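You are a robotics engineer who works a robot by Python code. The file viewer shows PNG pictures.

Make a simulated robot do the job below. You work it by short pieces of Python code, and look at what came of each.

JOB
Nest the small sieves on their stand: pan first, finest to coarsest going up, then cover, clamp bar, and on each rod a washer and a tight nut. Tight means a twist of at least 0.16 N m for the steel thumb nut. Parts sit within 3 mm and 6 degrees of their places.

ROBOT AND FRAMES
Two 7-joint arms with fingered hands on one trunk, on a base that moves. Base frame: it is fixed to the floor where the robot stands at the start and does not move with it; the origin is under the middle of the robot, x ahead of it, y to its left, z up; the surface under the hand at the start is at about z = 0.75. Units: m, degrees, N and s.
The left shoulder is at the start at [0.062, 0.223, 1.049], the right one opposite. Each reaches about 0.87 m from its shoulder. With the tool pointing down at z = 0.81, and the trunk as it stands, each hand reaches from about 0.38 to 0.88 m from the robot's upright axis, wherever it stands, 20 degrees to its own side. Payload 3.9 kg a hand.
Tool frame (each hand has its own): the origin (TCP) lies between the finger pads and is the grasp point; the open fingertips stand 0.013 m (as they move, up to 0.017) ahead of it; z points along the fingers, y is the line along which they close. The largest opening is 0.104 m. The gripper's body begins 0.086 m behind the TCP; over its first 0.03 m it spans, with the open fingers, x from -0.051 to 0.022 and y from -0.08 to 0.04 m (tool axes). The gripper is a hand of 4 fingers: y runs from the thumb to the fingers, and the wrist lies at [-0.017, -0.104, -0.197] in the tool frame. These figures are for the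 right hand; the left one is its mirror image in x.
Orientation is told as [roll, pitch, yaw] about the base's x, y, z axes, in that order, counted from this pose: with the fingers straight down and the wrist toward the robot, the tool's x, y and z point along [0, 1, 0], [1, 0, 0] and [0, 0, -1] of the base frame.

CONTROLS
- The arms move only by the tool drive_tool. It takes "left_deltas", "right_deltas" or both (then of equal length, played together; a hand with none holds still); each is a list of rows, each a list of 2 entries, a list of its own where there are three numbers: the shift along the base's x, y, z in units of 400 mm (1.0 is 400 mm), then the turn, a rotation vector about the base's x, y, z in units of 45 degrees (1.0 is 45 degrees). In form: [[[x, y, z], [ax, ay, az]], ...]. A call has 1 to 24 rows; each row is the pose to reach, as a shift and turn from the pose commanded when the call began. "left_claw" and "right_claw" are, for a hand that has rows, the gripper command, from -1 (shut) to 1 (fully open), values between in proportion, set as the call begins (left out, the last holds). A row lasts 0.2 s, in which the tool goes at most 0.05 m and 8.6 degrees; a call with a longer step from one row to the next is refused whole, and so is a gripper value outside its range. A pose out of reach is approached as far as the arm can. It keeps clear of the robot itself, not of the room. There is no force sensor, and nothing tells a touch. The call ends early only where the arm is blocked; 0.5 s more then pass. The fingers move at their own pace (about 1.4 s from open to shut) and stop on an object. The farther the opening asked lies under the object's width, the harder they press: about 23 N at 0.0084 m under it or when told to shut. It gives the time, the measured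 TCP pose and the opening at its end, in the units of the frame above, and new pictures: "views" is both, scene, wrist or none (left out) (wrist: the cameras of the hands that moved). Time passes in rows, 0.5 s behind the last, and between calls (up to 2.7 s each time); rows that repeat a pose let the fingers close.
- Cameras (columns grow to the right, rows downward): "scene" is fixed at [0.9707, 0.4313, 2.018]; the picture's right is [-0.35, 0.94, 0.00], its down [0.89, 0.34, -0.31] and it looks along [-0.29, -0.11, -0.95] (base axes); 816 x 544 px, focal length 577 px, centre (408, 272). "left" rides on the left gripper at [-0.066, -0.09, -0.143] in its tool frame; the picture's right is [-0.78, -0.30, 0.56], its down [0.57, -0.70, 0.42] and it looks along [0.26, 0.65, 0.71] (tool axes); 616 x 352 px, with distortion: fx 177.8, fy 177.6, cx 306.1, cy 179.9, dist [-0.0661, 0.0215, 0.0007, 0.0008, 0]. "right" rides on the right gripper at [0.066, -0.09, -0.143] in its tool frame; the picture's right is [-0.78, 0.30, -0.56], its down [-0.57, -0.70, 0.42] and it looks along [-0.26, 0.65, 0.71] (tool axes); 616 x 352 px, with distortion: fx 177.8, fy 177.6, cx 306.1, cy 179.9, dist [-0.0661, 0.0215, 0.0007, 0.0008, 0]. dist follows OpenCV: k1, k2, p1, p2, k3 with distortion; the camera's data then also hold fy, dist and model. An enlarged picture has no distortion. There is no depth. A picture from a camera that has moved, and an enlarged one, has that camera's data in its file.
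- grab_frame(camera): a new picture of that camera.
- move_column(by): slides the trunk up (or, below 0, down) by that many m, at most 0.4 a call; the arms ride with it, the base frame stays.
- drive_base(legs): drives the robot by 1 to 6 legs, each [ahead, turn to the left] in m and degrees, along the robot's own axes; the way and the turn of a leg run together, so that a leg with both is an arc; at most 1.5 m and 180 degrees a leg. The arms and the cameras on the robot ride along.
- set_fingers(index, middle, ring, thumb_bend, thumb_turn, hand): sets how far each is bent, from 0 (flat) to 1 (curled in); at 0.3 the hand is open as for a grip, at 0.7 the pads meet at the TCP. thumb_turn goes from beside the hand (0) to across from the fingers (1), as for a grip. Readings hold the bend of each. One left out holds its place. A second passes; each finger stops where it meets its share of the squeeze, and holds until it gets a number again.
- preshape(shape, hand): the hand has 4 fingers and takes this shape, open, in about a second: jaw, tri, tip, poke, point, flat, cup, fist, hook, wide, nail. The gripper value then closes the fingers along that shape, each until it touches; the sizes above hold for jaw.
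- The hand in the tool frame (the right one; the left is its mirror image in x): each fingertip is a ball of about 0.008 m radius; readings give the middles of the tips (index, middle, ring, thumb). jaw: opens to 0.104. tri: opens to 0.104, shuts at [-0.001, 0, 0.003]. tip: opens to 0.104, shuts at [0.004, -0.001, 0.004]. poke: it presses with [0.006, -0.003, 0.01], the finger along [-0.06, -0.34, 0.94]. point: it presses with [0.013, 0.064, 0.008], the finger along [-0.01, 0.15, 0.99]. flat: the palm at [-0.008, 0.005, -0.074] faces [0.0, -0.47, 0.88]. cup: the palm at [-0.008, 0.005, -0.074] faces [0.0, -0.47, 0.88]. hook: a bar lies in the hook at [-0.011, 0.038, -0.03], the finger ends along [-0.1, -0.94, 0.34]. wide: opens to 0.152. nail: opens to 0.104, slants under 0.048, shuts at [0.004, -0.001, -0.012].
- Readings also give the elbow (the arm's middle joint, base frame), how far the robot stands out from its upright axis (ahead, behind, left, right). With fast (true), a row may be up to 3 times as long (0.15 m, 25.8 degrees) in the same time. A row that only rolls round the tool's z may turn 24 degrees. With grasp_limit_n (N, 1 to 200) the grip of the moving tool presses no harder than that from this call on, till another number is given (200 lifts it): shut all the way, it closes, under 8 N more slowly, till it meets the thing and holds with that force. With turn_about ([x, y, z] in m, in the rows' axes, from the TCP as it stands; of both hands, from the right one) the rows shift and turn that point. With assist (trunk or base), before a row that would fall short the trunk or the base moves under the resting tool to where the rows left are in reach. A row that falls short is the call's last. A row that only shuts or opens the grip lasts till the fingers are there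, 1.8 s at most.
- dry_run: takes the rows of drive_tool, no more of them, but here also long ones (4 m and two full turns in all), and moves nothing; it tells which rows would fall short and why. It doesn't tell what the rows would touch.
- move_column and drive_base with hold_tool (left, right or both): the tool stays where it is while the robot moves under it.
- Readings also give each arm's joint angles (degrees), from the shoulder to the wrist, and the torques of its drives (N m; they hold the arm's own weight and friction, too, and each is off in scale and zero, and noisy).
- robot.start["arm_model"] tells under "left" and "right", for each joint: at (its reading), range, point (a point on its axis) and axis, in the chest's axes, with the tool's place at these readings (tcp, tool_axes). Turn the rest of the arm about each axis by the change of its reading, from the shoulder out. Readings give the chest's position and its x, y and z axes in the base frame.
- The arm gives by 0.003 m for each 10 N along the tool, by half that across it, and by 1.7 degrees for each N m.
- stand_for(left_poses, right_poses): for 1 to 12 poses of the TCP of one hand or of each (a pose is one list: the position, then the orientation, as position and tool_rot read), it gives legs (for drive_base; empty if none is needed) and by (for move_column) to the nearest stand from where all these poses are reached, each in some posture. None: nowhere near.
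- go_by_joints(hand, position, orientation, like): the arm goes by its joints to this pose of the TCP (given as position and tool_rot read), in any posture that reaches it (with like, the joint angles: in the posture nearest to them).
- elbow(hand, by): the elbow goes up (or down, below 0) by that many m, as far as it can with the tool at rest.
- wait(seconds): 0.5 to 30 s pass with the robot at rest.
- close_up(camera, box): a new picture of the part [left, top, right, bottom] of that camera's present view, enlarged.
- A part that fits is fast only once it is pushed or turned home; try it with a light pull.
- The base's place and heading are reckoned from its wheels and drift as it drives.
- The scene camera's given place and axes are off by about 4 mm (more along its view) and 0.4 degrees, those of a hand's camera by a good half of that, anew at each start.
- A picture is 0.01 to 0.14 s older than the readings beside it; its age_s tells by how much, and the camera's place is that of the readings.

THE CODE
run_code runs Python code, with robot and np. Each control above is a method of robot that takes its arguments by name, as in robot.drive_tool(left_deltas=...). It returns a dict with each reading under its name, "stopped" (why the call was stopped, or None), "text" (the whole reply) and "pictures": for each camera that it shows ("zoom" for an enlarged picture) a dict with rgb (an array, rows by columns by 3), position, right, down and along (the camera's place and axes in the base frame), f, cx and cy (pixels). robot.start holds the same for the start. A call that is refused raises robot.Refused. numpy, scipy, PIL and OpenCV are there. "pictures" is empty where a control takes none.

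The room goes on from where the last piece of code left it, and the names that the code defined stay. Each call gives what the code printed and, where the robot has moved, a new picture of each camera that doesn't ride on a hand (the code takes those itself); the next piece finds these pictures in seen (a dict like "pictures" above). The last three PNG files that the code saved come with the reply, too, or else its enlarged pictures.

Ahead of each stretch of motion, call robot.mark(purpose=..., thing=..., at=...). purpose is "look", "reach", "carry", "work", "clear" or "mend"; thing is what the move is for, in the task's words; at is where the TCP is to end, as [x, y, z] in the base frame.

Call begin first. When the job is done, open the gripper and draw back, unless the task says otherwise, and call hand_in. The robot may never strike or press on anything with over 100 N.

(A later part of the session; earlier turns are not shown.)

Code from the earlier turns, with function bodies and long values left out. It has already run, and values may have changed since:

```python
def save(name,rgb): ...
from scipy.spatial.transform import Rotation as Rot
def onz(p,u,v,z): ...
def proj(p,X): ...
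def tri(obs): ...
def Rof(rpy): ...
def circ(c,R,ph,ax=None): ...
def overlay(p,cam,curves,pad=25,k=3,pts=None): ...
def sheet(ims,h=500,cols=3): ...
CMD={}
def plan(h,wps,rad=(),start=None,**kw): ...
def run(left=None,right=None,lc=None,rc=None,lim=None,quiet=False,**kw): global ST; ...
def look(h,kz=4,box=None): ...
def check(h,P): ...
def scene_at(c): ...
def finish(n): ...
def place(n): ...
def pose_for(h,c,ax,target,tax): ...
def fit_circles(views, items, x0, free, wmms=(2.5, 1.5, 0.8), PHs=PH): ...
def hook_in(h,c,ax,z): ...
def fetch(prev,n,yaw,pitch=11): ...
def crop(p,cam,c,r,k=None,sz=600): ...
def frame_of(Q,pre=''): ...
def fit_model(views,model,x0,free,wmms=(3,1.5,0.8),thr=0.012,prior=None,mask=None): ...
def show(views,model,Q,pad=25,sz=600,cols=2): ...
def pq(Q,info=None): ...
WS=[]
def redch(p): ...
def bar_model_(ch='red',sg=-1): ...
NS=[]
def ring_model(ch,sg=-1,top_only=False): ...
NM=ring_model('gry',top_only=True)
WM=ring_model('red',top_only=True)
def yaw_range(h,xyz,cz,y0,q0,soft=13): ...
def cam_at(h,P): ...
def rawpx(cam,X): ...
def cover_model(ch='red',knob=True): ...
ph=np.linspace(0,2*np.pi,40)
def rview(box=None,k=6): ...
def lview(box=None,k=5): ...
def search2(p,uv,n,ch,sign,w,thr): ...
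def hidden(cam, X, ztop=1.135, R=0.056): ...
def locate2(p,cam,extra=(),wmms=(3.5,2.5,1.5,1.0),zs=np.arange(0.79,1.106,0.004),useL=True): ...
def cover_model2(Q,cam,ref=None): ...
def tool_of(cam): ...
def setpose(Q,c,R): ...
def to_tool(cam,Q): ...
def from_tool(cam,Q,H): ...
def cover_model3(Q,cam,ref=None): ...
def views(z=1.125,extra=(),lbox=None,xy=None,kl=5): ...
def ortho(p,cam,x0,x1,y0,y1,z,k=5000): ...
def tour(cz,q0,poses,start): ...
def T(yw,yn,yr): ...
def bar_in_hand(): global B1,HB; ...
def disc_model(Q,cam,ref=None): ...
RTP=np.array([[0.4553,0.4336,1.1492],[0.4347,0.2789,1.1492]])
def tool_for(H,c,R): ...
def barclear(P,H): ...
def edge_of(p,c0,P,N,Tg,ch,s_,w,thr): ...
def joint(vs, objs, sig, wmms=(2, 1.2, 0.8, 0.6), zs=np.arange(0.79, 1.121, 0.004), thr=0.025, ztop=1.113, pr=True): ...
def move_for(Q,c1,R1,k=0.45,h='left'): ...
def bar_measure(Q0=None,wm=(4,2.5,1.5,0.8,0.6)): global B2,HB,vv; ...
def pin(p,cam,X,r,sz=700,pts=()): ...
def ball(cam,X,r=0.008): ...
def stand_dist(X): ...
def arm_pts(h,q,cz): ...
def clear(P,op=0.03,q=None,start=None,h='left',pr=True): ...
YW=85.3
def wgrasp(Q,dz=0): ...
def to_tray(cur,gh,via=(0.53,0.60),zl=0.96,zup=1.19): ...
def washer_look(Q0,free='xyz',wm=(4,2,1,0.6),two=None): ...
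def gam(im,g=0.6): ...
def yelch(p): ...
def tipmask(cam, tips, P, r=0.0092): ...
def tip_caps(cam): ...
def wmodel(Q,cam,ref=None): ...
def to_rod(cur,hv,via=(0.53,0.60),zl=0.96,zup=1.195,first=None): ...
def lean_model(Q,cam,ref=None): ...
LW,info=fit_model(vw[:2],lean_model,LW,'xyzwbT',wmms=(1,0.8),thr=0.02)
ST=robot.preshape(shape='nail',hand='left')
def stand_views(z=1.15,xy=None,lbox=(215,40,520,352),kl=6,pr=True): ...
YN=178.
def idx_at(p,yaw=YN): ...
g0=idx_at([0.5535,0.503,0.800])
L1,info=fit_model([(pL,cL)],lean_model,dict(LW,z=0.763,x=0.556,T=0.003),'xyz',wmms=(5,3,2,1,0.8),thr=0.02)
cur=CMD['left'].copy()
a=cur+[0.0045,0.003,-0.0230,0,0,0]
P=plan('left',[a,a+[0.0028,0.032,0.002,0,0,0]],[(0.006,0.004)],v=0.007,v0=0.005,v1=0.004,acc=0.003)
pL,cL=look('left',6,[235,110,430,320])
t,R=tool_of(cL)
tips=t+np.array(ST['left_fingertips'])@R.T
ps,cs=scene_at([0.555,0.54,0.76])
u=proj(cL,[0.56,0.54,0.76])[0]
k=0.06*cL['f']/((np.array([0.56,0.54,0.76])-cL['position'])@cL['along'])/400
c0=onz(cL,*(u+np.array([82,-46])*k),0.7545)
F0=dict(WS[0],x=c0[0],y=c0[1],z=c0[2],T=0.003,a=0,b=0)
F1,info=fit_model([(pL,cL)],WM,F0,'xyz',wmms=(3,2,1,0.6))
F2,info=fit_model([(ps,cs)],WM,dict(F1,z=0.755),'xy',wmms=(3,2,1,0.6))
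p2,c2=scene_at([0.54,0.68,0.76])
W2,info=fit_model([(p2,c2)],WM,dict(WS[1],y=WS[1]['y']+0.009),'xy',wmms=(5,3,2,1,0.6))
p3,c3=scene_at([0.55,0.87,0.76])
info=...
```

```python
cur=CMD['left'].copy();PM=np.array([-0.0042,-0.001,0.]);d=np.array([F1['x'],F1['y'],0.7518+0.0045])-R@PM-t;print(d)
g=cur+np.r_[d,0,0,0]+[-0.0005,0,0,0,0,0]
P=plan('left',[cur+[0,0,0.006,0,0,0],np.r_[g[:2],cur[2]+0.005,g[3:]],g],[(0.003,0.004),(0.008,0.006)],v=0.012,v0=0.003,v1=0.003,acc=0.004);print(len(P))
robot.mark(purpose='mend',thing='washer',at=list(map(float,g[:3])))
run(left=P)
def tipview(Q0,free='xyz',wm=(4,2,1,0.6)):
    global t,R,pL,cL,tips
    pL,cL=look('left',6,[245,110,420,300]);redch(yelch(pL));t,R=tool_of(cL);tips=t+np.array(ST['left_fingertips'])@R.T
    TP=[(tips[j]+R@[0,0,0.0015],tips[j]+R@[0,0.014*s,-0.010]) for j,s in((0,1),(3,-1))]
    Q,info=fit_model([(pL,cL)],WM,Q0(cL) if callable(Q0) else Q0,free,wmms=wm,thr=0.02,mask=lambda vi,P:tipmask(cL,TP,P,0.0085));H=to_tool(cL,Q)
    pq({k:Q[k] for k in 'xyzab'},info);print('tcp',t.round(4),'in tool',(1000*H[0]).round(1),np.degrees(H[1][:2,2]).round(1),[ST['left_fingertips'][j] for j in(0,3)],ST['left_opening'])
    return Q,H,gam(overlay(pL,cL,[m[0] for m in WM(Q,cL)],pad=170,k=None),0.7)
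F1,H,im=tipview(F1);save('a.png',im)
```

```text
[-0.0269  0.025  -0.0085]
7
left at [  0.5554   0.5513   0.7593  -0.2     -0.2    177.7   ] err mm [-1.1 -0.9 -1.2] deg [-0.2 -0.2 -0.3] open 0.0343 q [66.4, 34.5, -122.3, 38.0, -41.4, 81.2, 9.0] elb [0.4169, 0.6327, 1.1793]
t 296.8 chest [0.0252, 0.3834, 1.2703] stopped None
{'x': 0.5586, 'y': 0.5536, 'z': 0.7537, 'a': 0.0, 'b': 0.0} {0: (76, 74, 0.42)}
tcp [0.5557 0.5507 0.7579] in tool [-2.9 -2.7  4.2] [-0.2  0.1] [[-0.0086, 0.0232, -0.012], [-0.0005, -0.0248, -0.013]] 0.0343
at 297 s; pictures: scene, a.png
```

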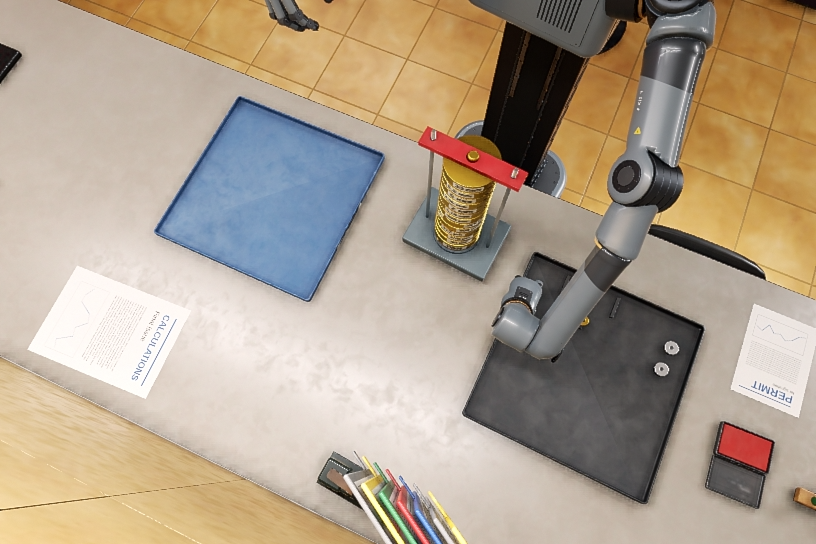

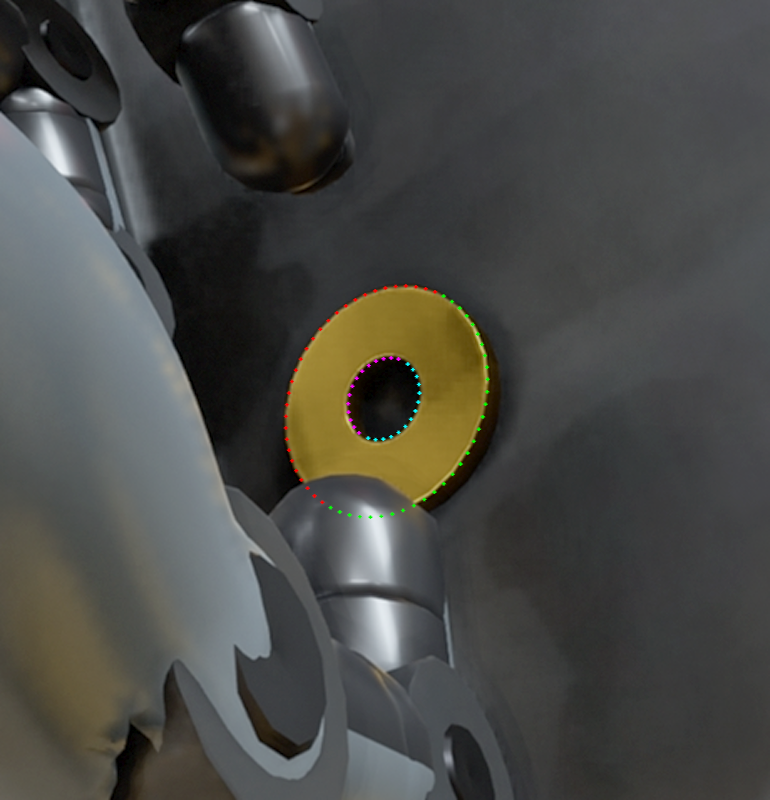

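```python
cur=CMD['left'].copy();g=cur+[0.0017,-0.0015,-0.0095,0,0,0];tq0=ST['left_joint torques']
run(left=[np.r_[g[:2],cur[2]-0.003,g[3:]],np.r_[g[:2],cur[2]-0.006,g[3:]],np.r_[g[:2],cur[2]-0.008,g[3:]],g]);print(tq0,ST['left_joint torques'])
F1,H,im=tipview(F1);save('a.png',im)
```

```text
left at [  0.5579   0.5483   0.7494  -0.2     -0.2    177.7   ] err mm [-0.3 -2.4 -1.6] deg [-0.2 -0.2 -0.3] open 0.0345 q [64.5, 31.6, -122.4, 32.8, -40.6, 82.3, 7.5] elb [0.4126, 0.6248, 1.1693]
t 298.0 chest [0.0249, 0.3834, 1.2703] stopped None
[16.07, 5.64, 4.25, -2.92, 0.68, 0.85, -0.12] [16.09, 6.3, 3.88, -2.55, 0.54, 0.51, -0.07]
{'x': 0.5582, 'y': 0.5539, 'z': 0.7553, 'a': 0.0, 'b': 0.0} {0: (88, 85, 0.33)}
tcp [0.5581 0.5488 0.7496] in tool [-5.2  0.1 -5.7] [-0.3  0.1] [[-0.0086, 0.0232, -0.012], [-0.0005, -0.0248, -0.013]] 0.0345
at 298 s; pictures: scene, a.png
```

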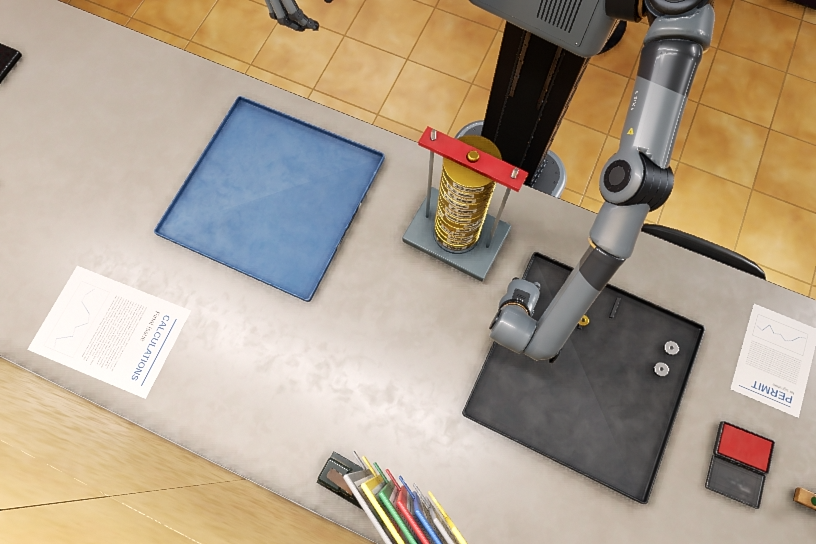

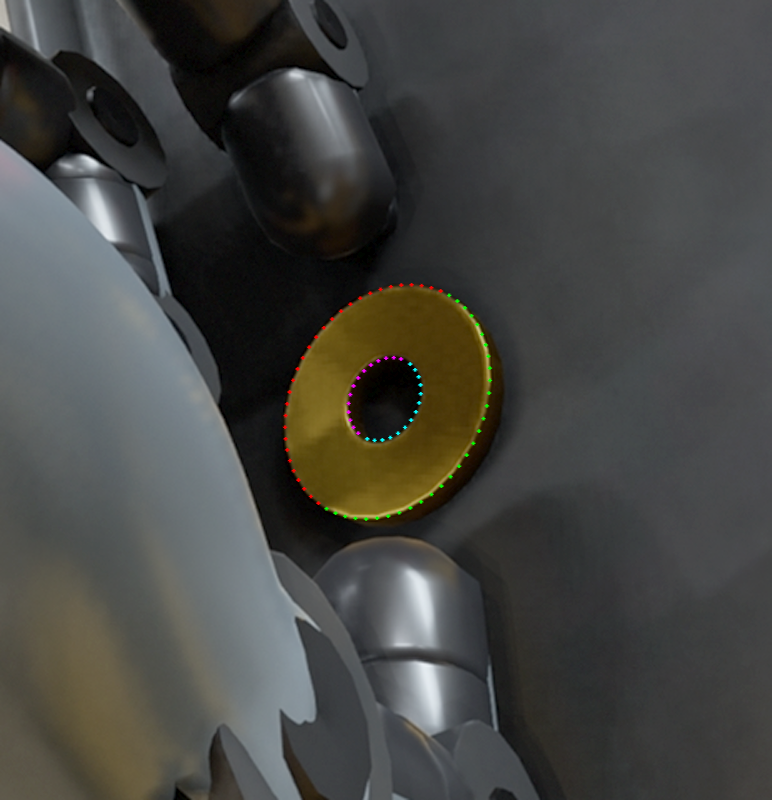

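```python
cur=CMD['left'].copy();g=cur+[-0.0004,0.0004,-0.0025,0,0,0];tq0=ST['left_joint torques']
run(left=[(cur+g)/2,g]);print(tq0,ST['left_joint torques'])
F1,H,im=tipview(F1);save('a.png',im)
```

```text
left at [  0.5579   0.5484   0.7496  -0.3      0.     177.7   ] err mm [ 0.1 -2.7  1.1] deg [-0.3  0.  -0.3] open 0.0341 q [64.5, 31.6, -122.4, 32.8, -40.7, 82.2, 7.6] elb [0.4126, 0.6248, 1.1693]
t 298.7 chest [0.0239, 0.3843, 1.2714] stopped None
[16.09, 6.3, 3.88, -2.55, 0.54, 0.51, -0.07] [13.06, 5.28, 3.26, -1.64, 0.27, 0.31, -0.1]
{'x': 0.5573, 'y': 0.5525, 'z': 0.7562, 'a': 0.0, 'b': 0.0} {0: (88, 85, 0.36)}
tcp [0.5572 0.5473 0.7507] in tool [-5.2  0.  -5.5] [-0.3 -0. ] [[-0.0086, 0.0232, -0.012], [-0.0007, -0.0261, -0.0121]] 0.0341
at 299 s; pictures: scene, a.png
```

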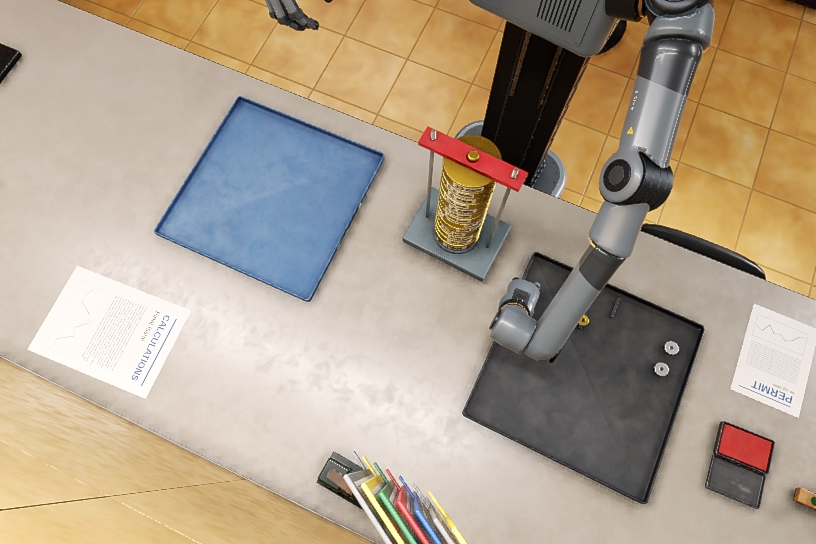

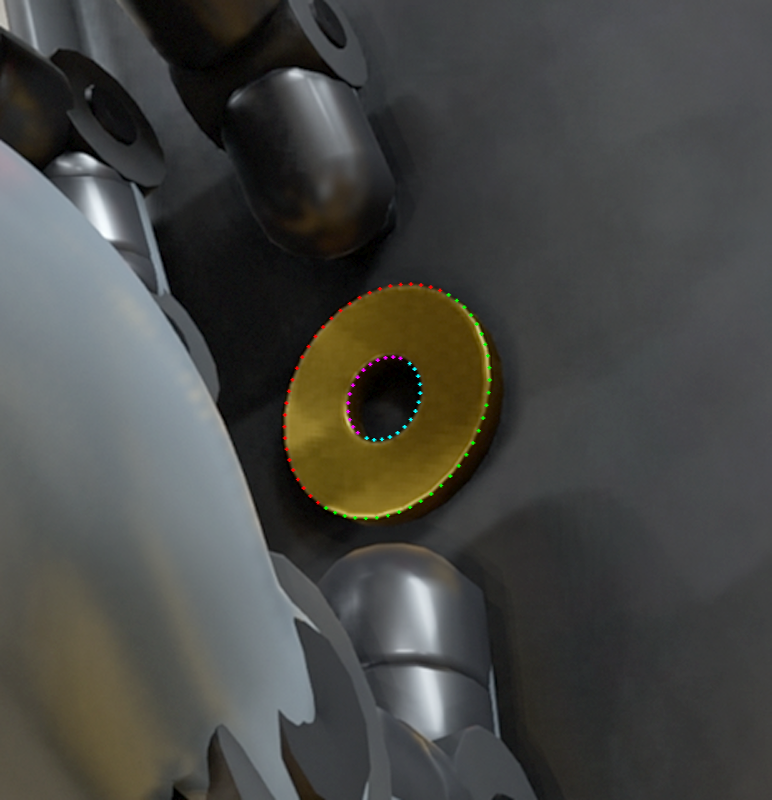

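```python
cur=CMD['left'].copy()
run(left=[cur+[0,0,0.0007,0,0,0]],lc=-1,lim=5);print(ST['left_joint torques'],ST['left_bend'])
F1,H,im=tipview(F1,'xyzab');save('a.png',im)
```

```text
left at [  0.556    0.5503   0.7491  -0.3     -0.1    177.7   ] err mm [-1.8 -0.8 -0.1] deg [-0.3 -0.1 -0.3] open 0.0246 q [64.5, 31.7, -122.4, 32.8, -40.7, 82.3, 7.5] elb [0.4142, 0.6244, 1.164]
t 299.4 chest [0.0241, 0.3831, 1.2703] stopped None
[14.3, 5.66, 3.53, -2.43, 0.42, 0.38, -0.16] [0.72, 0.93, 0.95, 0.5, 1.0]
{'x': 0.5578, 'y': 0.5533, 'z': 0.7556, 'a': -0.32, 'b': 0.64} {0: (72, 68, 0.31)}
tcp [0.5577 0.5489 0.7498] in tool [-4.5  0.  -5.8] [-0.9  0.4] [[-0.0088, 0.0168, -0.0119], [-0.0011, -0.0212, -0.0143]] 0.0246
at 299 s; pictures: scene, a.png
```

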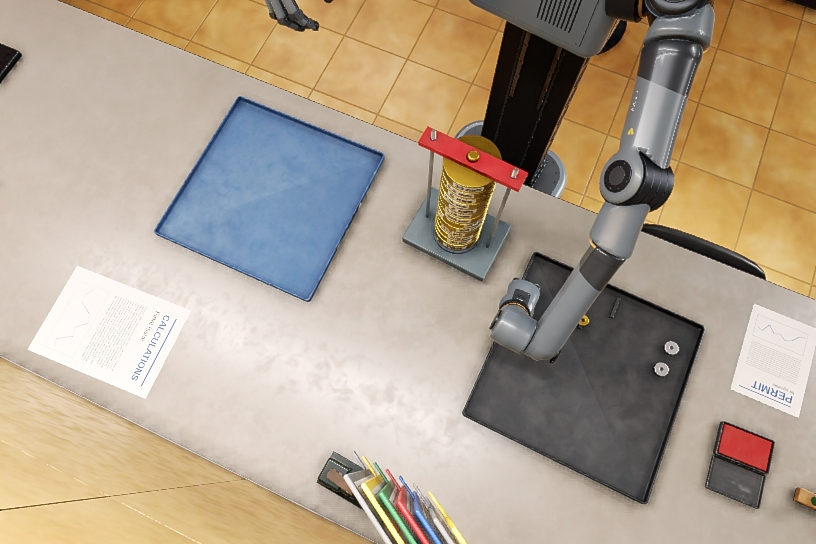

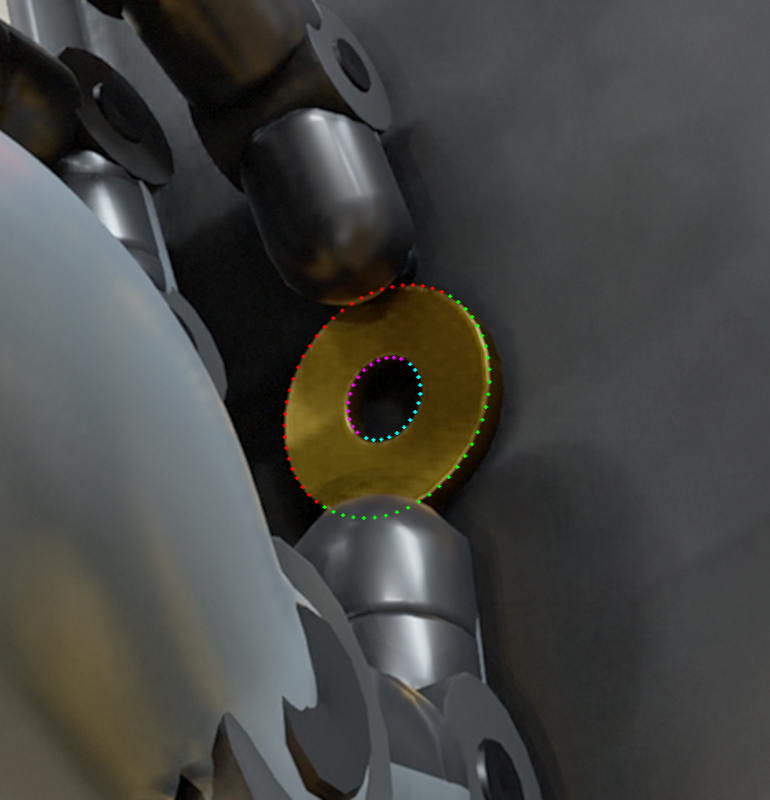

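```python
F1,H,im0=tipview(F1,'xyzab')
cur=CMD['left'].copy()
robot.mark(purpose='carry',thing='washer',at=[float(RTP[1][0]),float(RTP[1][1]),1.13])
run(left=[cur+[0,0,dz,0,0,0] for dz in(0.0,0.002,0.008,0.016,0.022)])
F1,H,im=tipview(lambda c:from_tool(c,F1,H),'xyzab');save('a.png',sheet([im0,im],750,2))
```

```text
{'x': 0.5578, 'y': 0.5533, 'z': 0.7556, 'a': -0.3, 'b': 0.64} {0: (72, 68, 0.3)}
tcp [0.5577 0.5489 0.7498] in tool [-4.5  0.  -5.8] [-0.9  0.4] [[-0.0088, 0.0168, -0.0119], [-0.0011, -0.0212, -0.0143]] 0.0246
left at [  0.558    0.5488   0.7681  -0.2     -0.1    177.7   ] err mm [ 0.2 -2.3 -3.1] deg [-0.2 -0.1 -0.3] open 0.0156 q [67.5, 35.3, -121.8, 39.4, -41.9, 81.5, 9.8] elb [0.4215, 0.6364, 1.1877]
t 300.9 chest [0.0244, 0.3833, 1.2703] stopped None
{'x': 0.5613, 'y': 0.552, 'z': 0.7707, 'a': 2.53, 'b': 8.86} {0: (60, 51, 0.3)}
tcp [0.5589 0.548  0.7681] in tool [-4.1 -2.3 -2.6] [-9.1 -2.1] [[-0.0076, 0.0123, -0.0116], [-0.0019, -0.019, -0.0134]] 0.0156
at 301 s; pictures: scene, a.png
```

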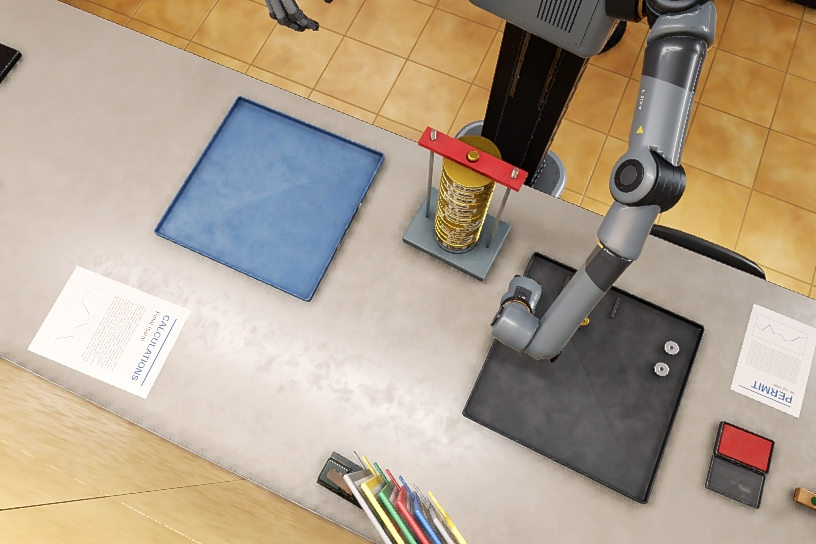

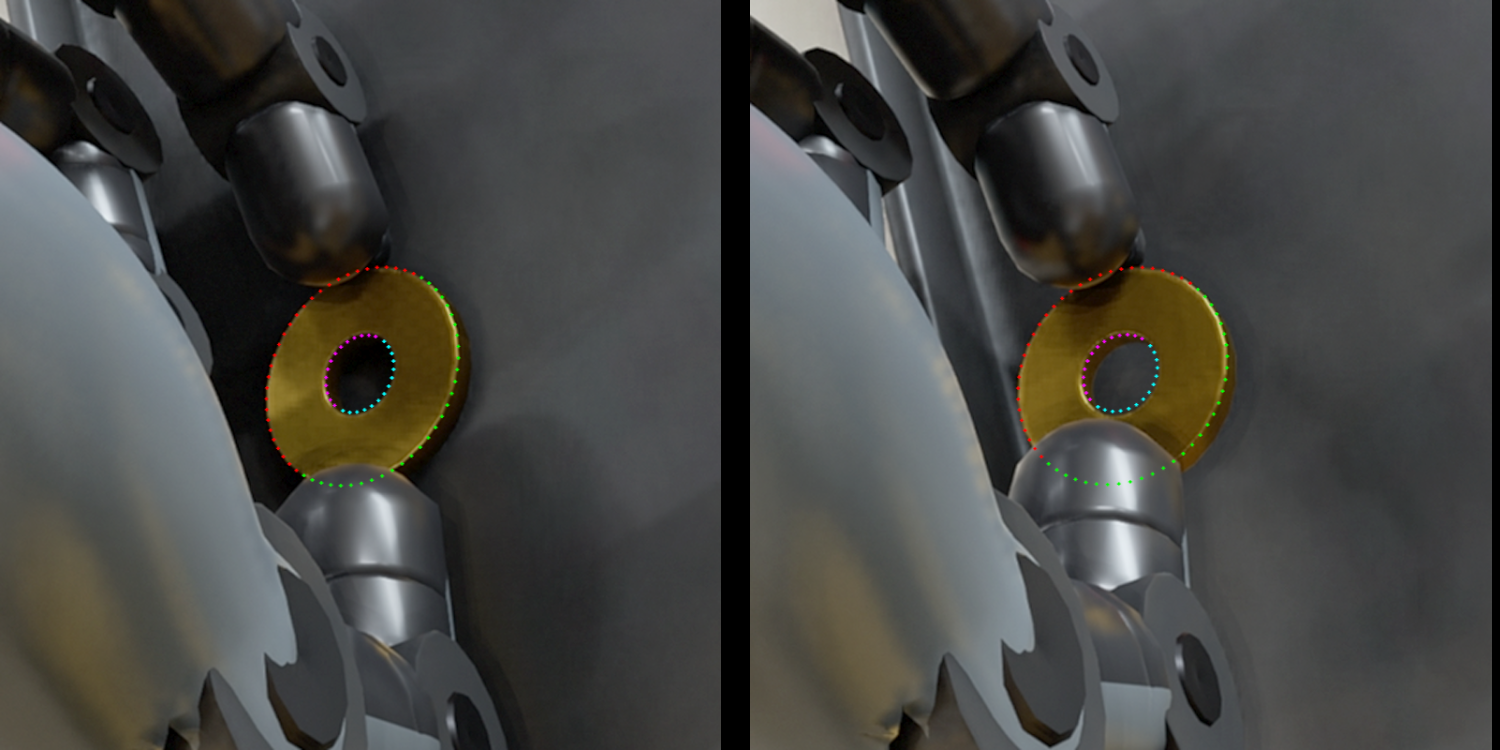

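```python
im0=gam(crop(pL,cL,t+R@[-0.004,-0.002,-0.005],0.025,sz=750),0.7)
ST=robot.wait(seconds=2.0)
F1,H,im=tipview(lambda c:from_tool(c,F1,H),'xyzab');save('a.png',sheet([im0,gam(crop(pL,cL,t+R@[-0.004,-0.002,-0.005],0.025,sz=750),0.7)],750,2));print(ST['left_bend'])
```

```text
{'x': 0.5612, 'y': 0.5518, 'z': 0.7706, 'a': 2.59, 'b': 8.93} {0: (60, 52, 0.31)}
tcp [0.5589 0.5479 0.768 ] in tool [-4.  -2.2 -2.5] [-9.1 -2.2] [[-0.0076, 0.0123, -0.0116], [-0.0019, -0.019, -0.0134]] 0.0156
[0.73, 1.0, 1.0, 0.5, 1.0]
at 303 s; pictures: scene, a.png
```

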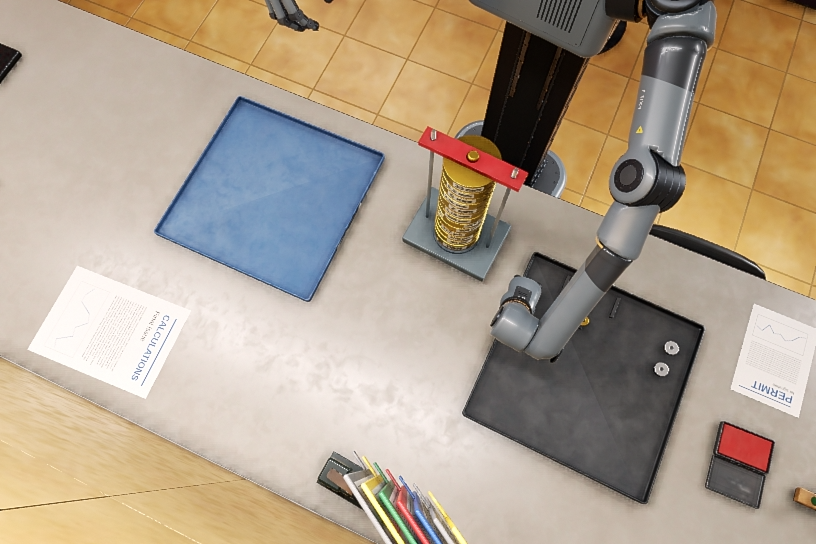

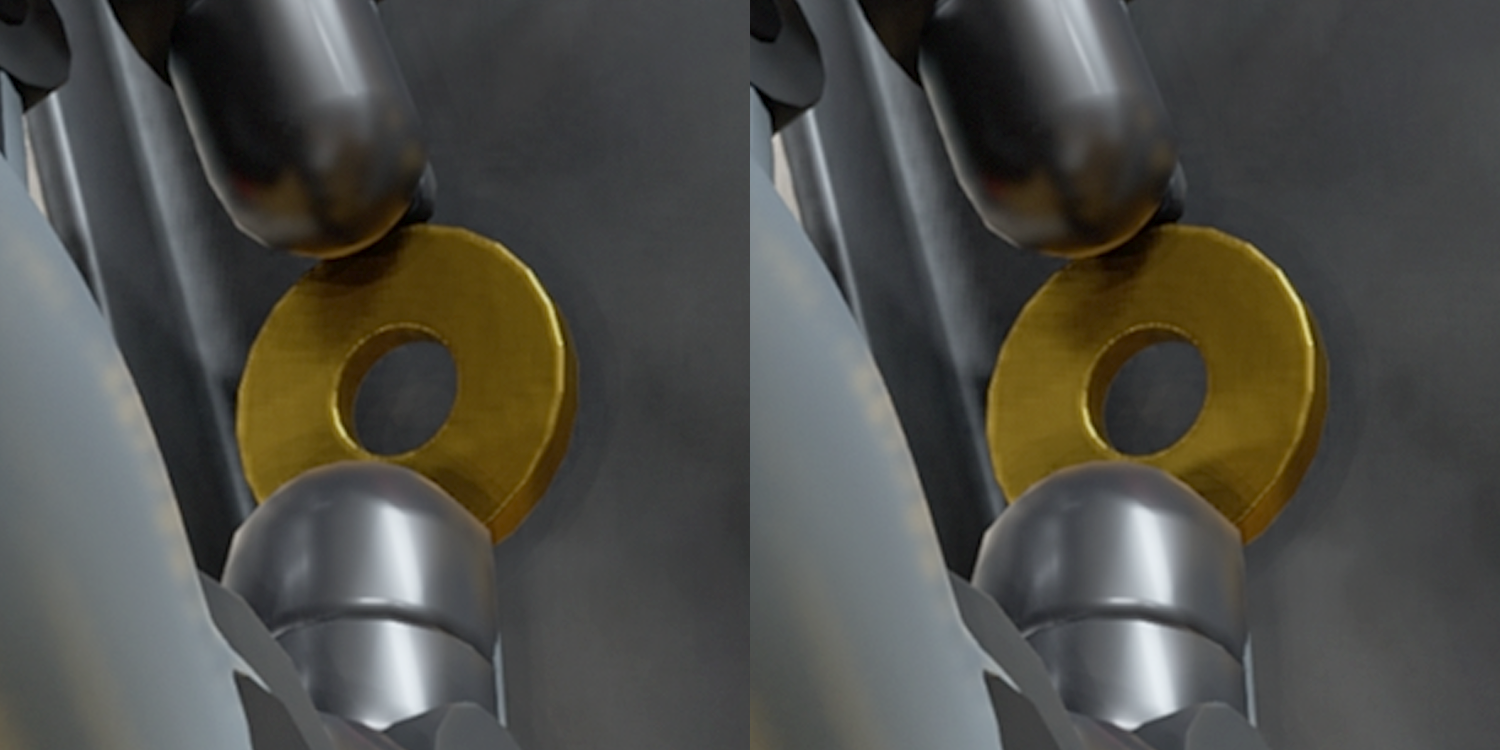

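```python
HW=(np.array([-0.0043,-0.0027,-0.0038]),H[1]);cur=CMD['left'].copy()
hv=np.r_[np.array([*RTP[1][:2],1.1492+0.011])-Rof([0,0,YW])@HW[0],0,0,YW]+[0,0,0.002,0,0,0];print(hv)
P=plan('left',[np.r_[cur[0]+0.03,cur[1]-0.01,0.95,0,0,165],[0.56,0.37,1.185,0,0,115],np.r_[hv[:2],1.185,hv[3:]],hv],[(0.08,0.1),(0.1,0.07),(0.05,0.018)],v0=0.006,v1=0.004,acc=0.006,v=0.042)
hd,fd,Qs=clear(P,0.03);check('left',P);assert len(P)<=24
robot.mark(purpose='carry',thing='washer',at=list(map(float,hv[:3])))
run(left=P);print([ST['left_fingertips'][j] for j in(0,3)])
vv=stand_views(1.16,RTP[1][:2]);t,R=tool_of(vv[0][1]);c0=t+R@HW[0];print(c0)
save('a.png',sheet([gam(crop(p,c,c0,0.03,sz=700),0.8) for p,c in vv],700,2))
```

```text
[ 0.4306  0.2819  1.1584  0.      0.     85.3   ]
rows 22 hand [92, 92, 93, 95, 97, 99, 96, 81, 56, 42, 40, 37, 30, 32, 41, 42, 41, 31, 22, 20, 15, 13] forearm 148 191 margin 7(j6) [ 136.   23. -117.   86.  -47.   98.  -22.]
left at [ 0.4311  0.2798  1.1544  0.3    -0.1    85.4   ] err mm [ 0.5 -2.1 -4. ] deg [ 0.3 -0.1  0.1] open 0.0144 q [128.7, 24.9, -109.2, 84.5, -54.4, 102.9, -17.4] elb [0.3736, 0.4976, 1.472]
t 307.6 chest [0.0243, 0.3833, 1.2708] stopped None
[[-0.0072, 0.0137, -0.0105], [-0.0019, -0.0186, -0.0143]]
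{(0, 0): (171, 132, 0.3), (0, 2): (78, 64, 0.39), (1, 0): (17, 7, 1.39), (1, 2): (3, 0, 2.17), (2, 0): (9, 4, 1.57), (2, 2): (10, 5, 1.19)} {0: ([-1.1, 0.2, 0.0], [-0.13, -0.19, -0.02], [('R', 38)]), 2: ([-1.1, -1.6, -0.9], [0.12, -0.17, -0.13], [('R', 59)])}
[0.435  0.2762 1.1588]
at 308 s; pictures: scene, a.png
```

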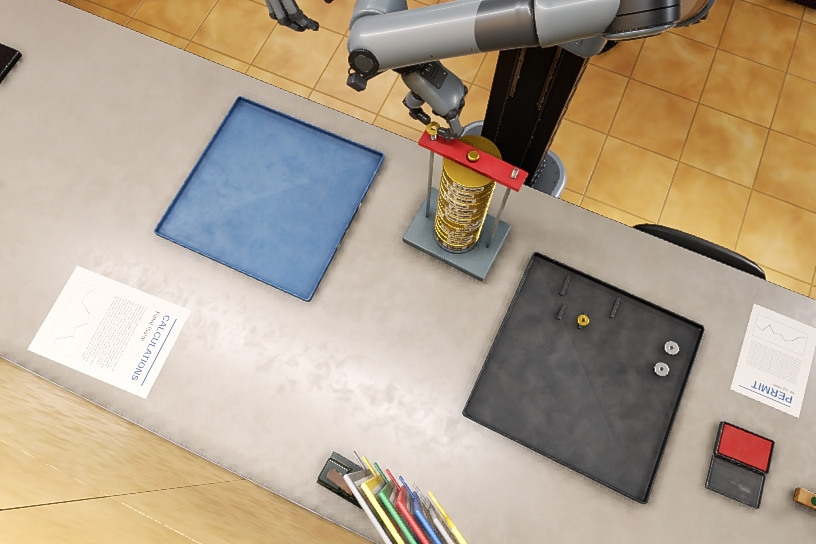

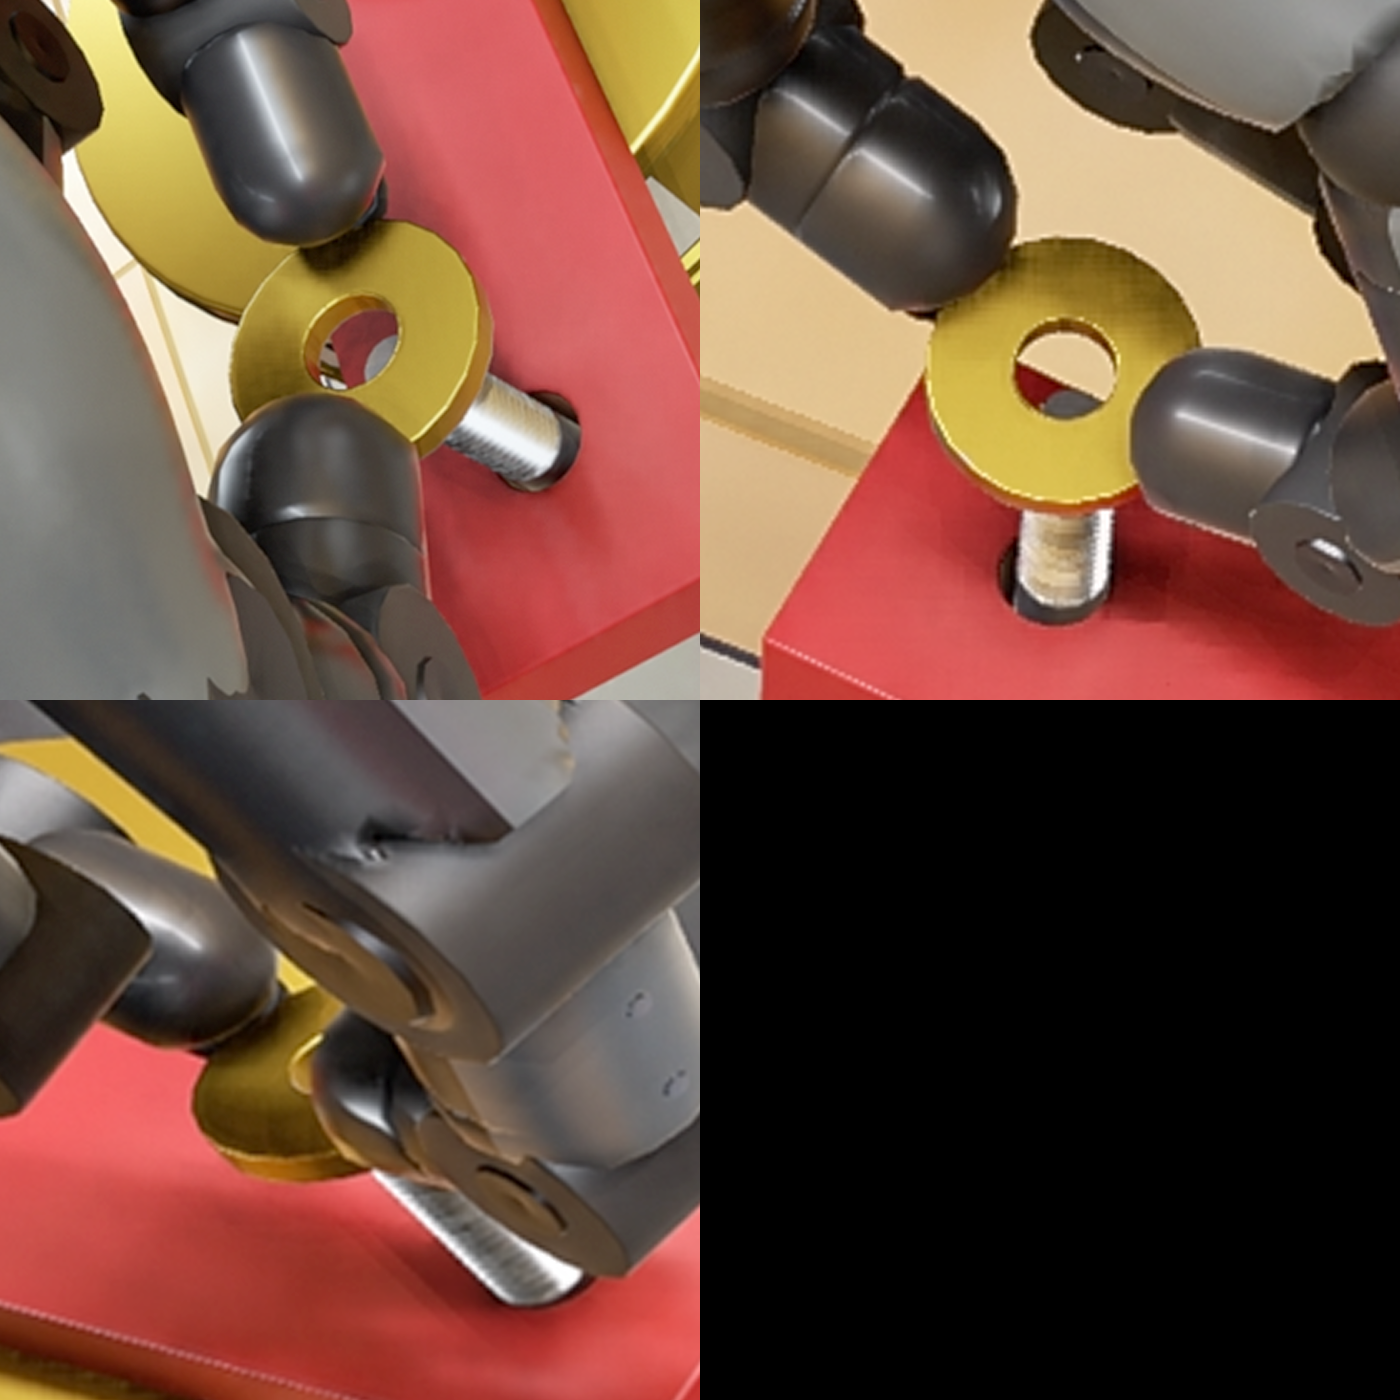

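```python
def ring_sil(ch='rgb',sg=0,hole=True,topnear=False):
  def m(Q,cam,ref=None):
    c,R=frame_of(Q);rf=ref or Q;c0,R0=frame_of(rf);v=R0.T@(cam['position']-c0);a=np.arctan2(v[1],v[0]);T=Q['T'];o=[];ph=np.linspace(-1.52,1.52,40)
    for aa,z in((a+np.pi,-0.0001),(a,-T+0.0001))+(((a,0),) if topnear else ()):
        d=np.c_[np.cos(aa+ph),np.sin(aa+ph),0*ph];o.append((d*Q['R']+[0,0,z],d))
    off=rf['T']*np.hypot(*v[:2])/abs(v[2]);hw=np.arccos(min(off/2/rf['r'],0.8))*0.9;ph=np.linspace(-hw,hw,20)
    for aa,z in((a,0),(a+np.pi,-T if off<1.5*rf['r'] else 0)):
        d=np.c_[np.cos(aa+ph),np.sin(aa+ph),0*ph];o.append((d*Q['r']+[0,0,z],-d))
    return [(c+P@R.T,N@R.T,np.cross(N,[0,0,1.])@R.T,ch,sg) for P,N in o]
  return m
def stub_model(z0,z1):
  def m(Q,cam,ref=None):
    z=np.linspace(z0,z1,14);v=np.array([Q['x'],Q['y']])-cam['position'][:2];n=np.array([-v[1],v[0],0])/np.linalg.norm(v)
    return [(np.c_[np.full(14,Q['x']),np.full(14,Q['y']),z]+s*n*0.0039,np.tile(s*n,(14,1)),np.tile([0,0,1.],(14,1)),'grn',-1) for s in(1,-1)]
  return m
WSIL=ring_sil()
def washer_at_rod(i,Q0,use=(0,1,2),wm=(2.5,1.5,1,0.6),stub=(1.126,1.137)):
    tl=tool_of(vv[0][1]);tp=tl[0]+np.array(ST['left_fingertips'])@tl[1].T;TP=[(tp[j]+tl[1]@[0,0,0.0015],tp[j]+tl[1]@[0,0.018*s,-0.012]) for j,s in((0,1),(3,-1))]
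    vs=[vv[k] for k in use]
    Q,info=fit_model(vs,WSIL,Q0,'xyzab',wmms=wm,thr=0.025,mask=lambda vi,P:tipmask(vs[vi][1],TP,P,0.0085));pq({k:Q[k] for k in 'xyzab'},info)
    S,info=fit_model(vv[:2],stub_model(*stub),dict(x=RTP[i][0],y=RTP[i][1]),'xy',wmms=(1.2,0.8),thr=0.02);print('rod seen off by',np.round(1000*(np.array([S['x'],S['y']])-RTP[i][:2]),2),info)
    c,Rq=frame_of(Q);Hq=to_tool(vv[0][1],Q);print('hole bottom - rod top',np.round(1000*(c-Rq[:,2]*Q['T']-RTP[i]),1),'in tool',(1000*Hq[0]).round(1),np.degrees(Hq[1][:2,2]).round(1))
    save('a.png',sheet([gam(overlay(p,cam,[m[0] for m in WSIL(Q,cam)]+[m[0] for m in stub_model(*stub)(S,cam)]+[circ(RTP[i],0.003,ph)[0]],pad=40,k=None),0.8) for p,cam in vv],600,3))
    return Q,Hq
Q,HW=washer_at_rod(1,dict(from_tool(vv[0][1],F1,HW),T=0.003,R=0.012,r=0.0042))
```

```text
{'x': 0.435, 'y': 0.2781, 'z': 1.1586, 'a': -0.37, 'b': 7.34} {0: (72, 28, 1.52), 1: (82, 61, 0.7), 2: (43, 24, 1.03)}
rod seen off by [-0.39 -0.26] {0: (27, 23, 0.22), 1: (26, 23, 0.15)}
hole bottom - rod top [ 0.3 -1.2  6.4] in tool [-4.2 -0.8 -3.6] [1.  7.1]
at 308 s; pictures: a.png
```

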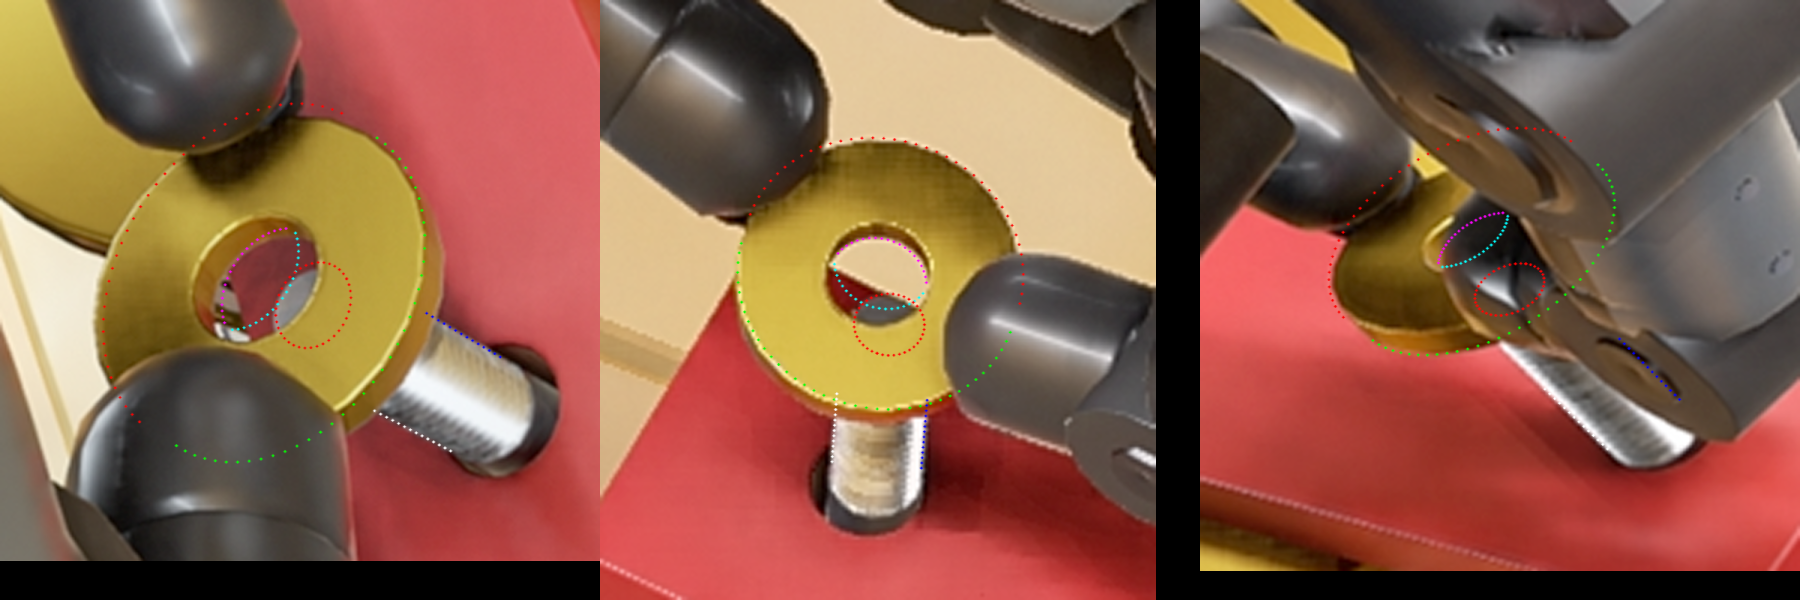

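```python
def uncrop(cam,c,r,sz,u):
    d=(np.array(c)-cam['position'])@cam['along'];return proj(cam,c)[0]+(np.array(u)-sz/2)*(r*cam['f']/d)/(sz/2)
c1,e=tri([(vv[0][1],*uncrop(vv[0][1],c0,0.03,700,(354,339))),(vv[1][1],*uncrop(vv[1][1],c0,0.03,700,(367,366)))]);print(c1,e)
def ring_all(Q,cam,ref=None):
    c,R=frame_of(Q);rf=ref or Q;c0,R0=frame_of(rf);v=R0.T@(cam['position']-c0);a=np.arctan2(v[1],v[0]);T=Q['T'];o=[];ph=np.linspace(-1.52,1.52,40)
    for aa,z,k in((a+np.pi,-0.0001,1),(a,0,0.8),(a,-T+0.0001,0.8)):
        d=np.c_[np.cos(aa+ph*k),np.sin(aa+ph*k),0*ph];o.append((d*(Q['R']-(0.0001 if z==0 else 0))+[0,0,z],d))
    off=rf['T']*np.hypot(*v[:2])/abs(v[2]);hw=np.arccos(min(off/2/rf['r'],0.8))*0.9;ph=np.linspace(-1,1,20)
    for aa,z,k in((a,0,1.4),(a+np.pi,0,1.4))+(((a+np.pi,-T,hw),) if off<1.5*rf['r'] else ()):
        d=np.c_[np.cos(aa+ph*k),np.sin(aa+ph*k),0*ph];o.append((d*Q['r']+[0,0,z],-d))
    return [(c+P@R.T,N@R.T,np.cross(N,[0,0,1.])@R.T,'rgb',0) for P,N in o]
WSIL=ring_all
def multi(i,Q0,tilts=((0,0),(8,0),(-8,0),(0,8),(0,-8)),use=(0,1),wm=(1.0,0.7,0.5,0.4)):
    tl=tool_of(vv[0][1]);tp=tl[0]+np.array(ST['left_fingertips'])@tl[1].T;TP=[(tp[j]+tl[1]@[0,0,0.0015],tp[j]+tl[1]@[0,0.018*s,-0.012]) for j,s in((0,1),(3,-1))];vs=[vv[k] for k in use];best=None
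    for a,b in tilts:
        Q,info=fit_model(vs,WSIL,dict(Q0,a=Q0['a']+np.radians(a),b=Q0['b']+np.radians(b)),'xyzab',wmms=wm,thr=0.02,mask=lambda vi,P:tipmask(vs[vi][1],TP,P,0.0085));n=sum(v[1] for v in info.values())
        if best is None or n>best[0]: best=(n,Q,info)
    return best[1]
Q=multi(1,dict(Q,x=c1[0],y=c1[1],z=c1[2],a=np.radians(6),b=0));Q,HW=washer_at_rod(1,Q,use=(0,1),wm=(0.5,0.4))
```

```text
[0.4352 0.2779 1.1574] [0.0001, 0.0001]
{'x': 0.4352, 'y': 0.278, 'z': 1.1573, 'a': 11.12, 'b': 3.14} {0: (128, 86, 0.7), 1: (140, 96, 0.87)}
rod seen off by [-0.39 -0.26] {0: (27, 23, 0.22), 1: (26, 23, 0.15)}
hole bottom - rod top [-0.1 -1.1  5.2] in tool [-4.3 -0.9 -2.4] [-10.7   3.9]
at 308 s; pictures: a.png
```

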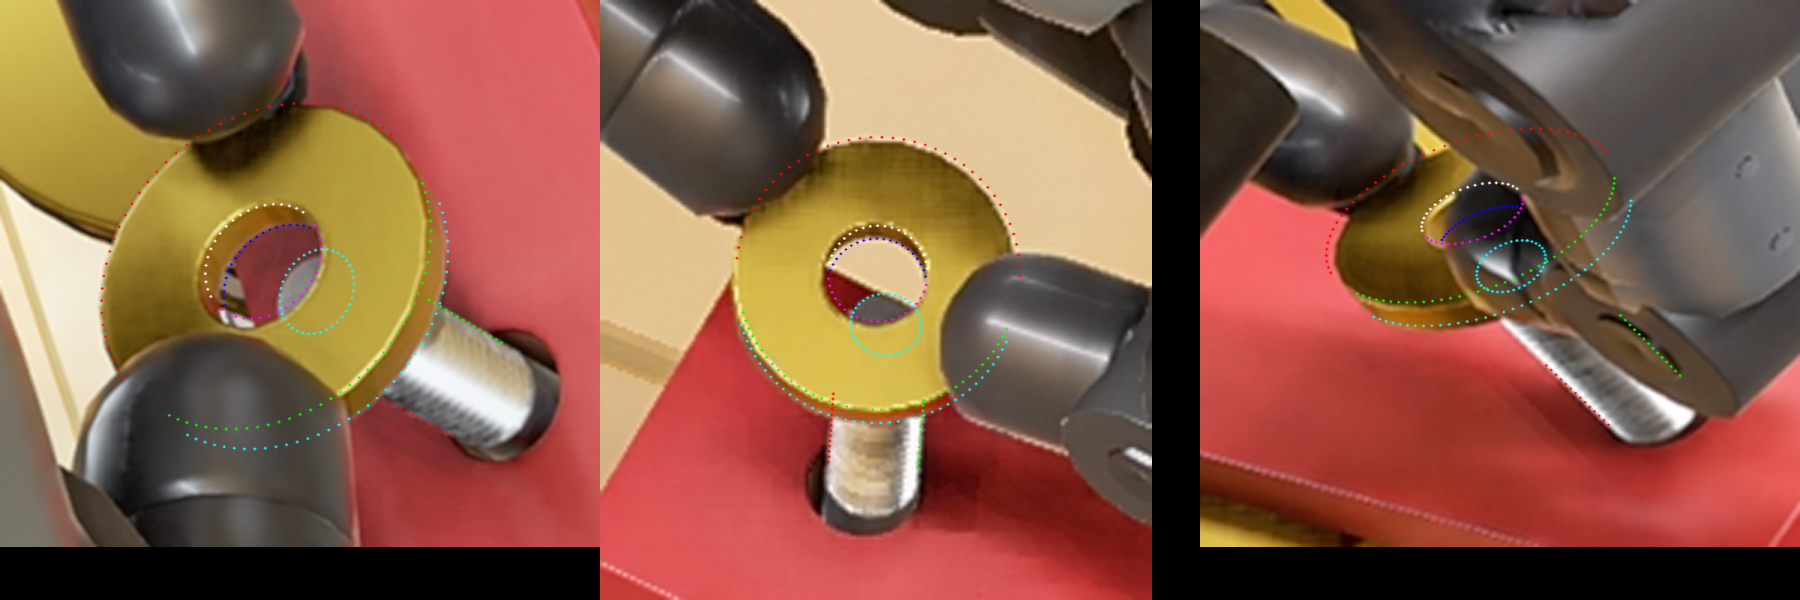

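```python
tl=tool_of(vv[0][1]);tp=tl[0]+np.array(ST['left_fingertips'])@tl[1].T;TP=[(tp[j]+tl[1]@[0,0,0.0015],tp[j]+tl[1]@[0,0.018*s,-0.012]) for j,s in((0,1),(3,-1))]
Q,info=fit_model(vv[:2],WSIL,Q,['x','y','z','a','b','R','r','T'],wmms=(0.6,0.5,0.4),thr=0.02,mask=lambda vi,P:tipmask(vv[vi][1],TP,P,0.0085));pq(Q,info)
Q,HW=washer_at_rod(1,Q,use=(0,1),wm=(0.4,))
def level_to(Q,c1,frac=1.0,k=0.3):
    c,Rq=frame_of(Q);a=Rq[:,2];v=np.cross(a,[0,0,1.]);s=np.linalg.norm(v);Rc=Rot.from_rotvec(frac*v/s*np.arcsin(s)).as_matrix();return move_for(Q,c1,Rc@Rq,k)
tg=level_to(Q,RTP[1]+[-0.0003,-0.0002,0.003+0.003],0.9);print(tg,tg-CMD['left'])
P=plan('left',[tg],v=0.02,v0=0.008,v1=0.006);clear(np.vstack([P,tg-[0,0,0.025,0,0,0]]),0.03);check('left',np.vstack([P,tg-[0,0,0.025,0,0,0]]))
```

```text
{'x': 0.4354, 'y': 0.2779, 'z': 1.1573, 'R': 0.0117, 'r': 0.0043, 'T': 0.0029, 'a': 14.18, 'b': 2.47, 'w': -92.37} {0: (126, 90, 0.61), 1: (137, 111, 0.6)}
{'x': 0.4354, 'y': 0.2779, 'z': 1.1573, 'a': 14.2, 'b': 2.51} {0: (123, 88, 0.62), 1: (138, 109, 0.61)}
rod seen off by [-0.39 -0.26] {0: (27, 23, 0.22), 1: (26, 23, 0.15)}
hole bottom - rod top [-0.  -1.1  5.3] in tool [-4.5 -1.  -2.4] [-13.8   3.5]
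[  0.4306   0.2822   1.1555 -12.5702  -3.2697  85.6602] [ -0.0001   0.0003  -0.0029 -12.5702  -3.2697   0.3602]
rows 6 hand [12, 12, 12, 11, 11, -7] forearm 164 164 margin 13(j6) [ 132.   20. -112.   89.  -59.   98.   -6.]
at 308 s; pictures: scene, a.png
```

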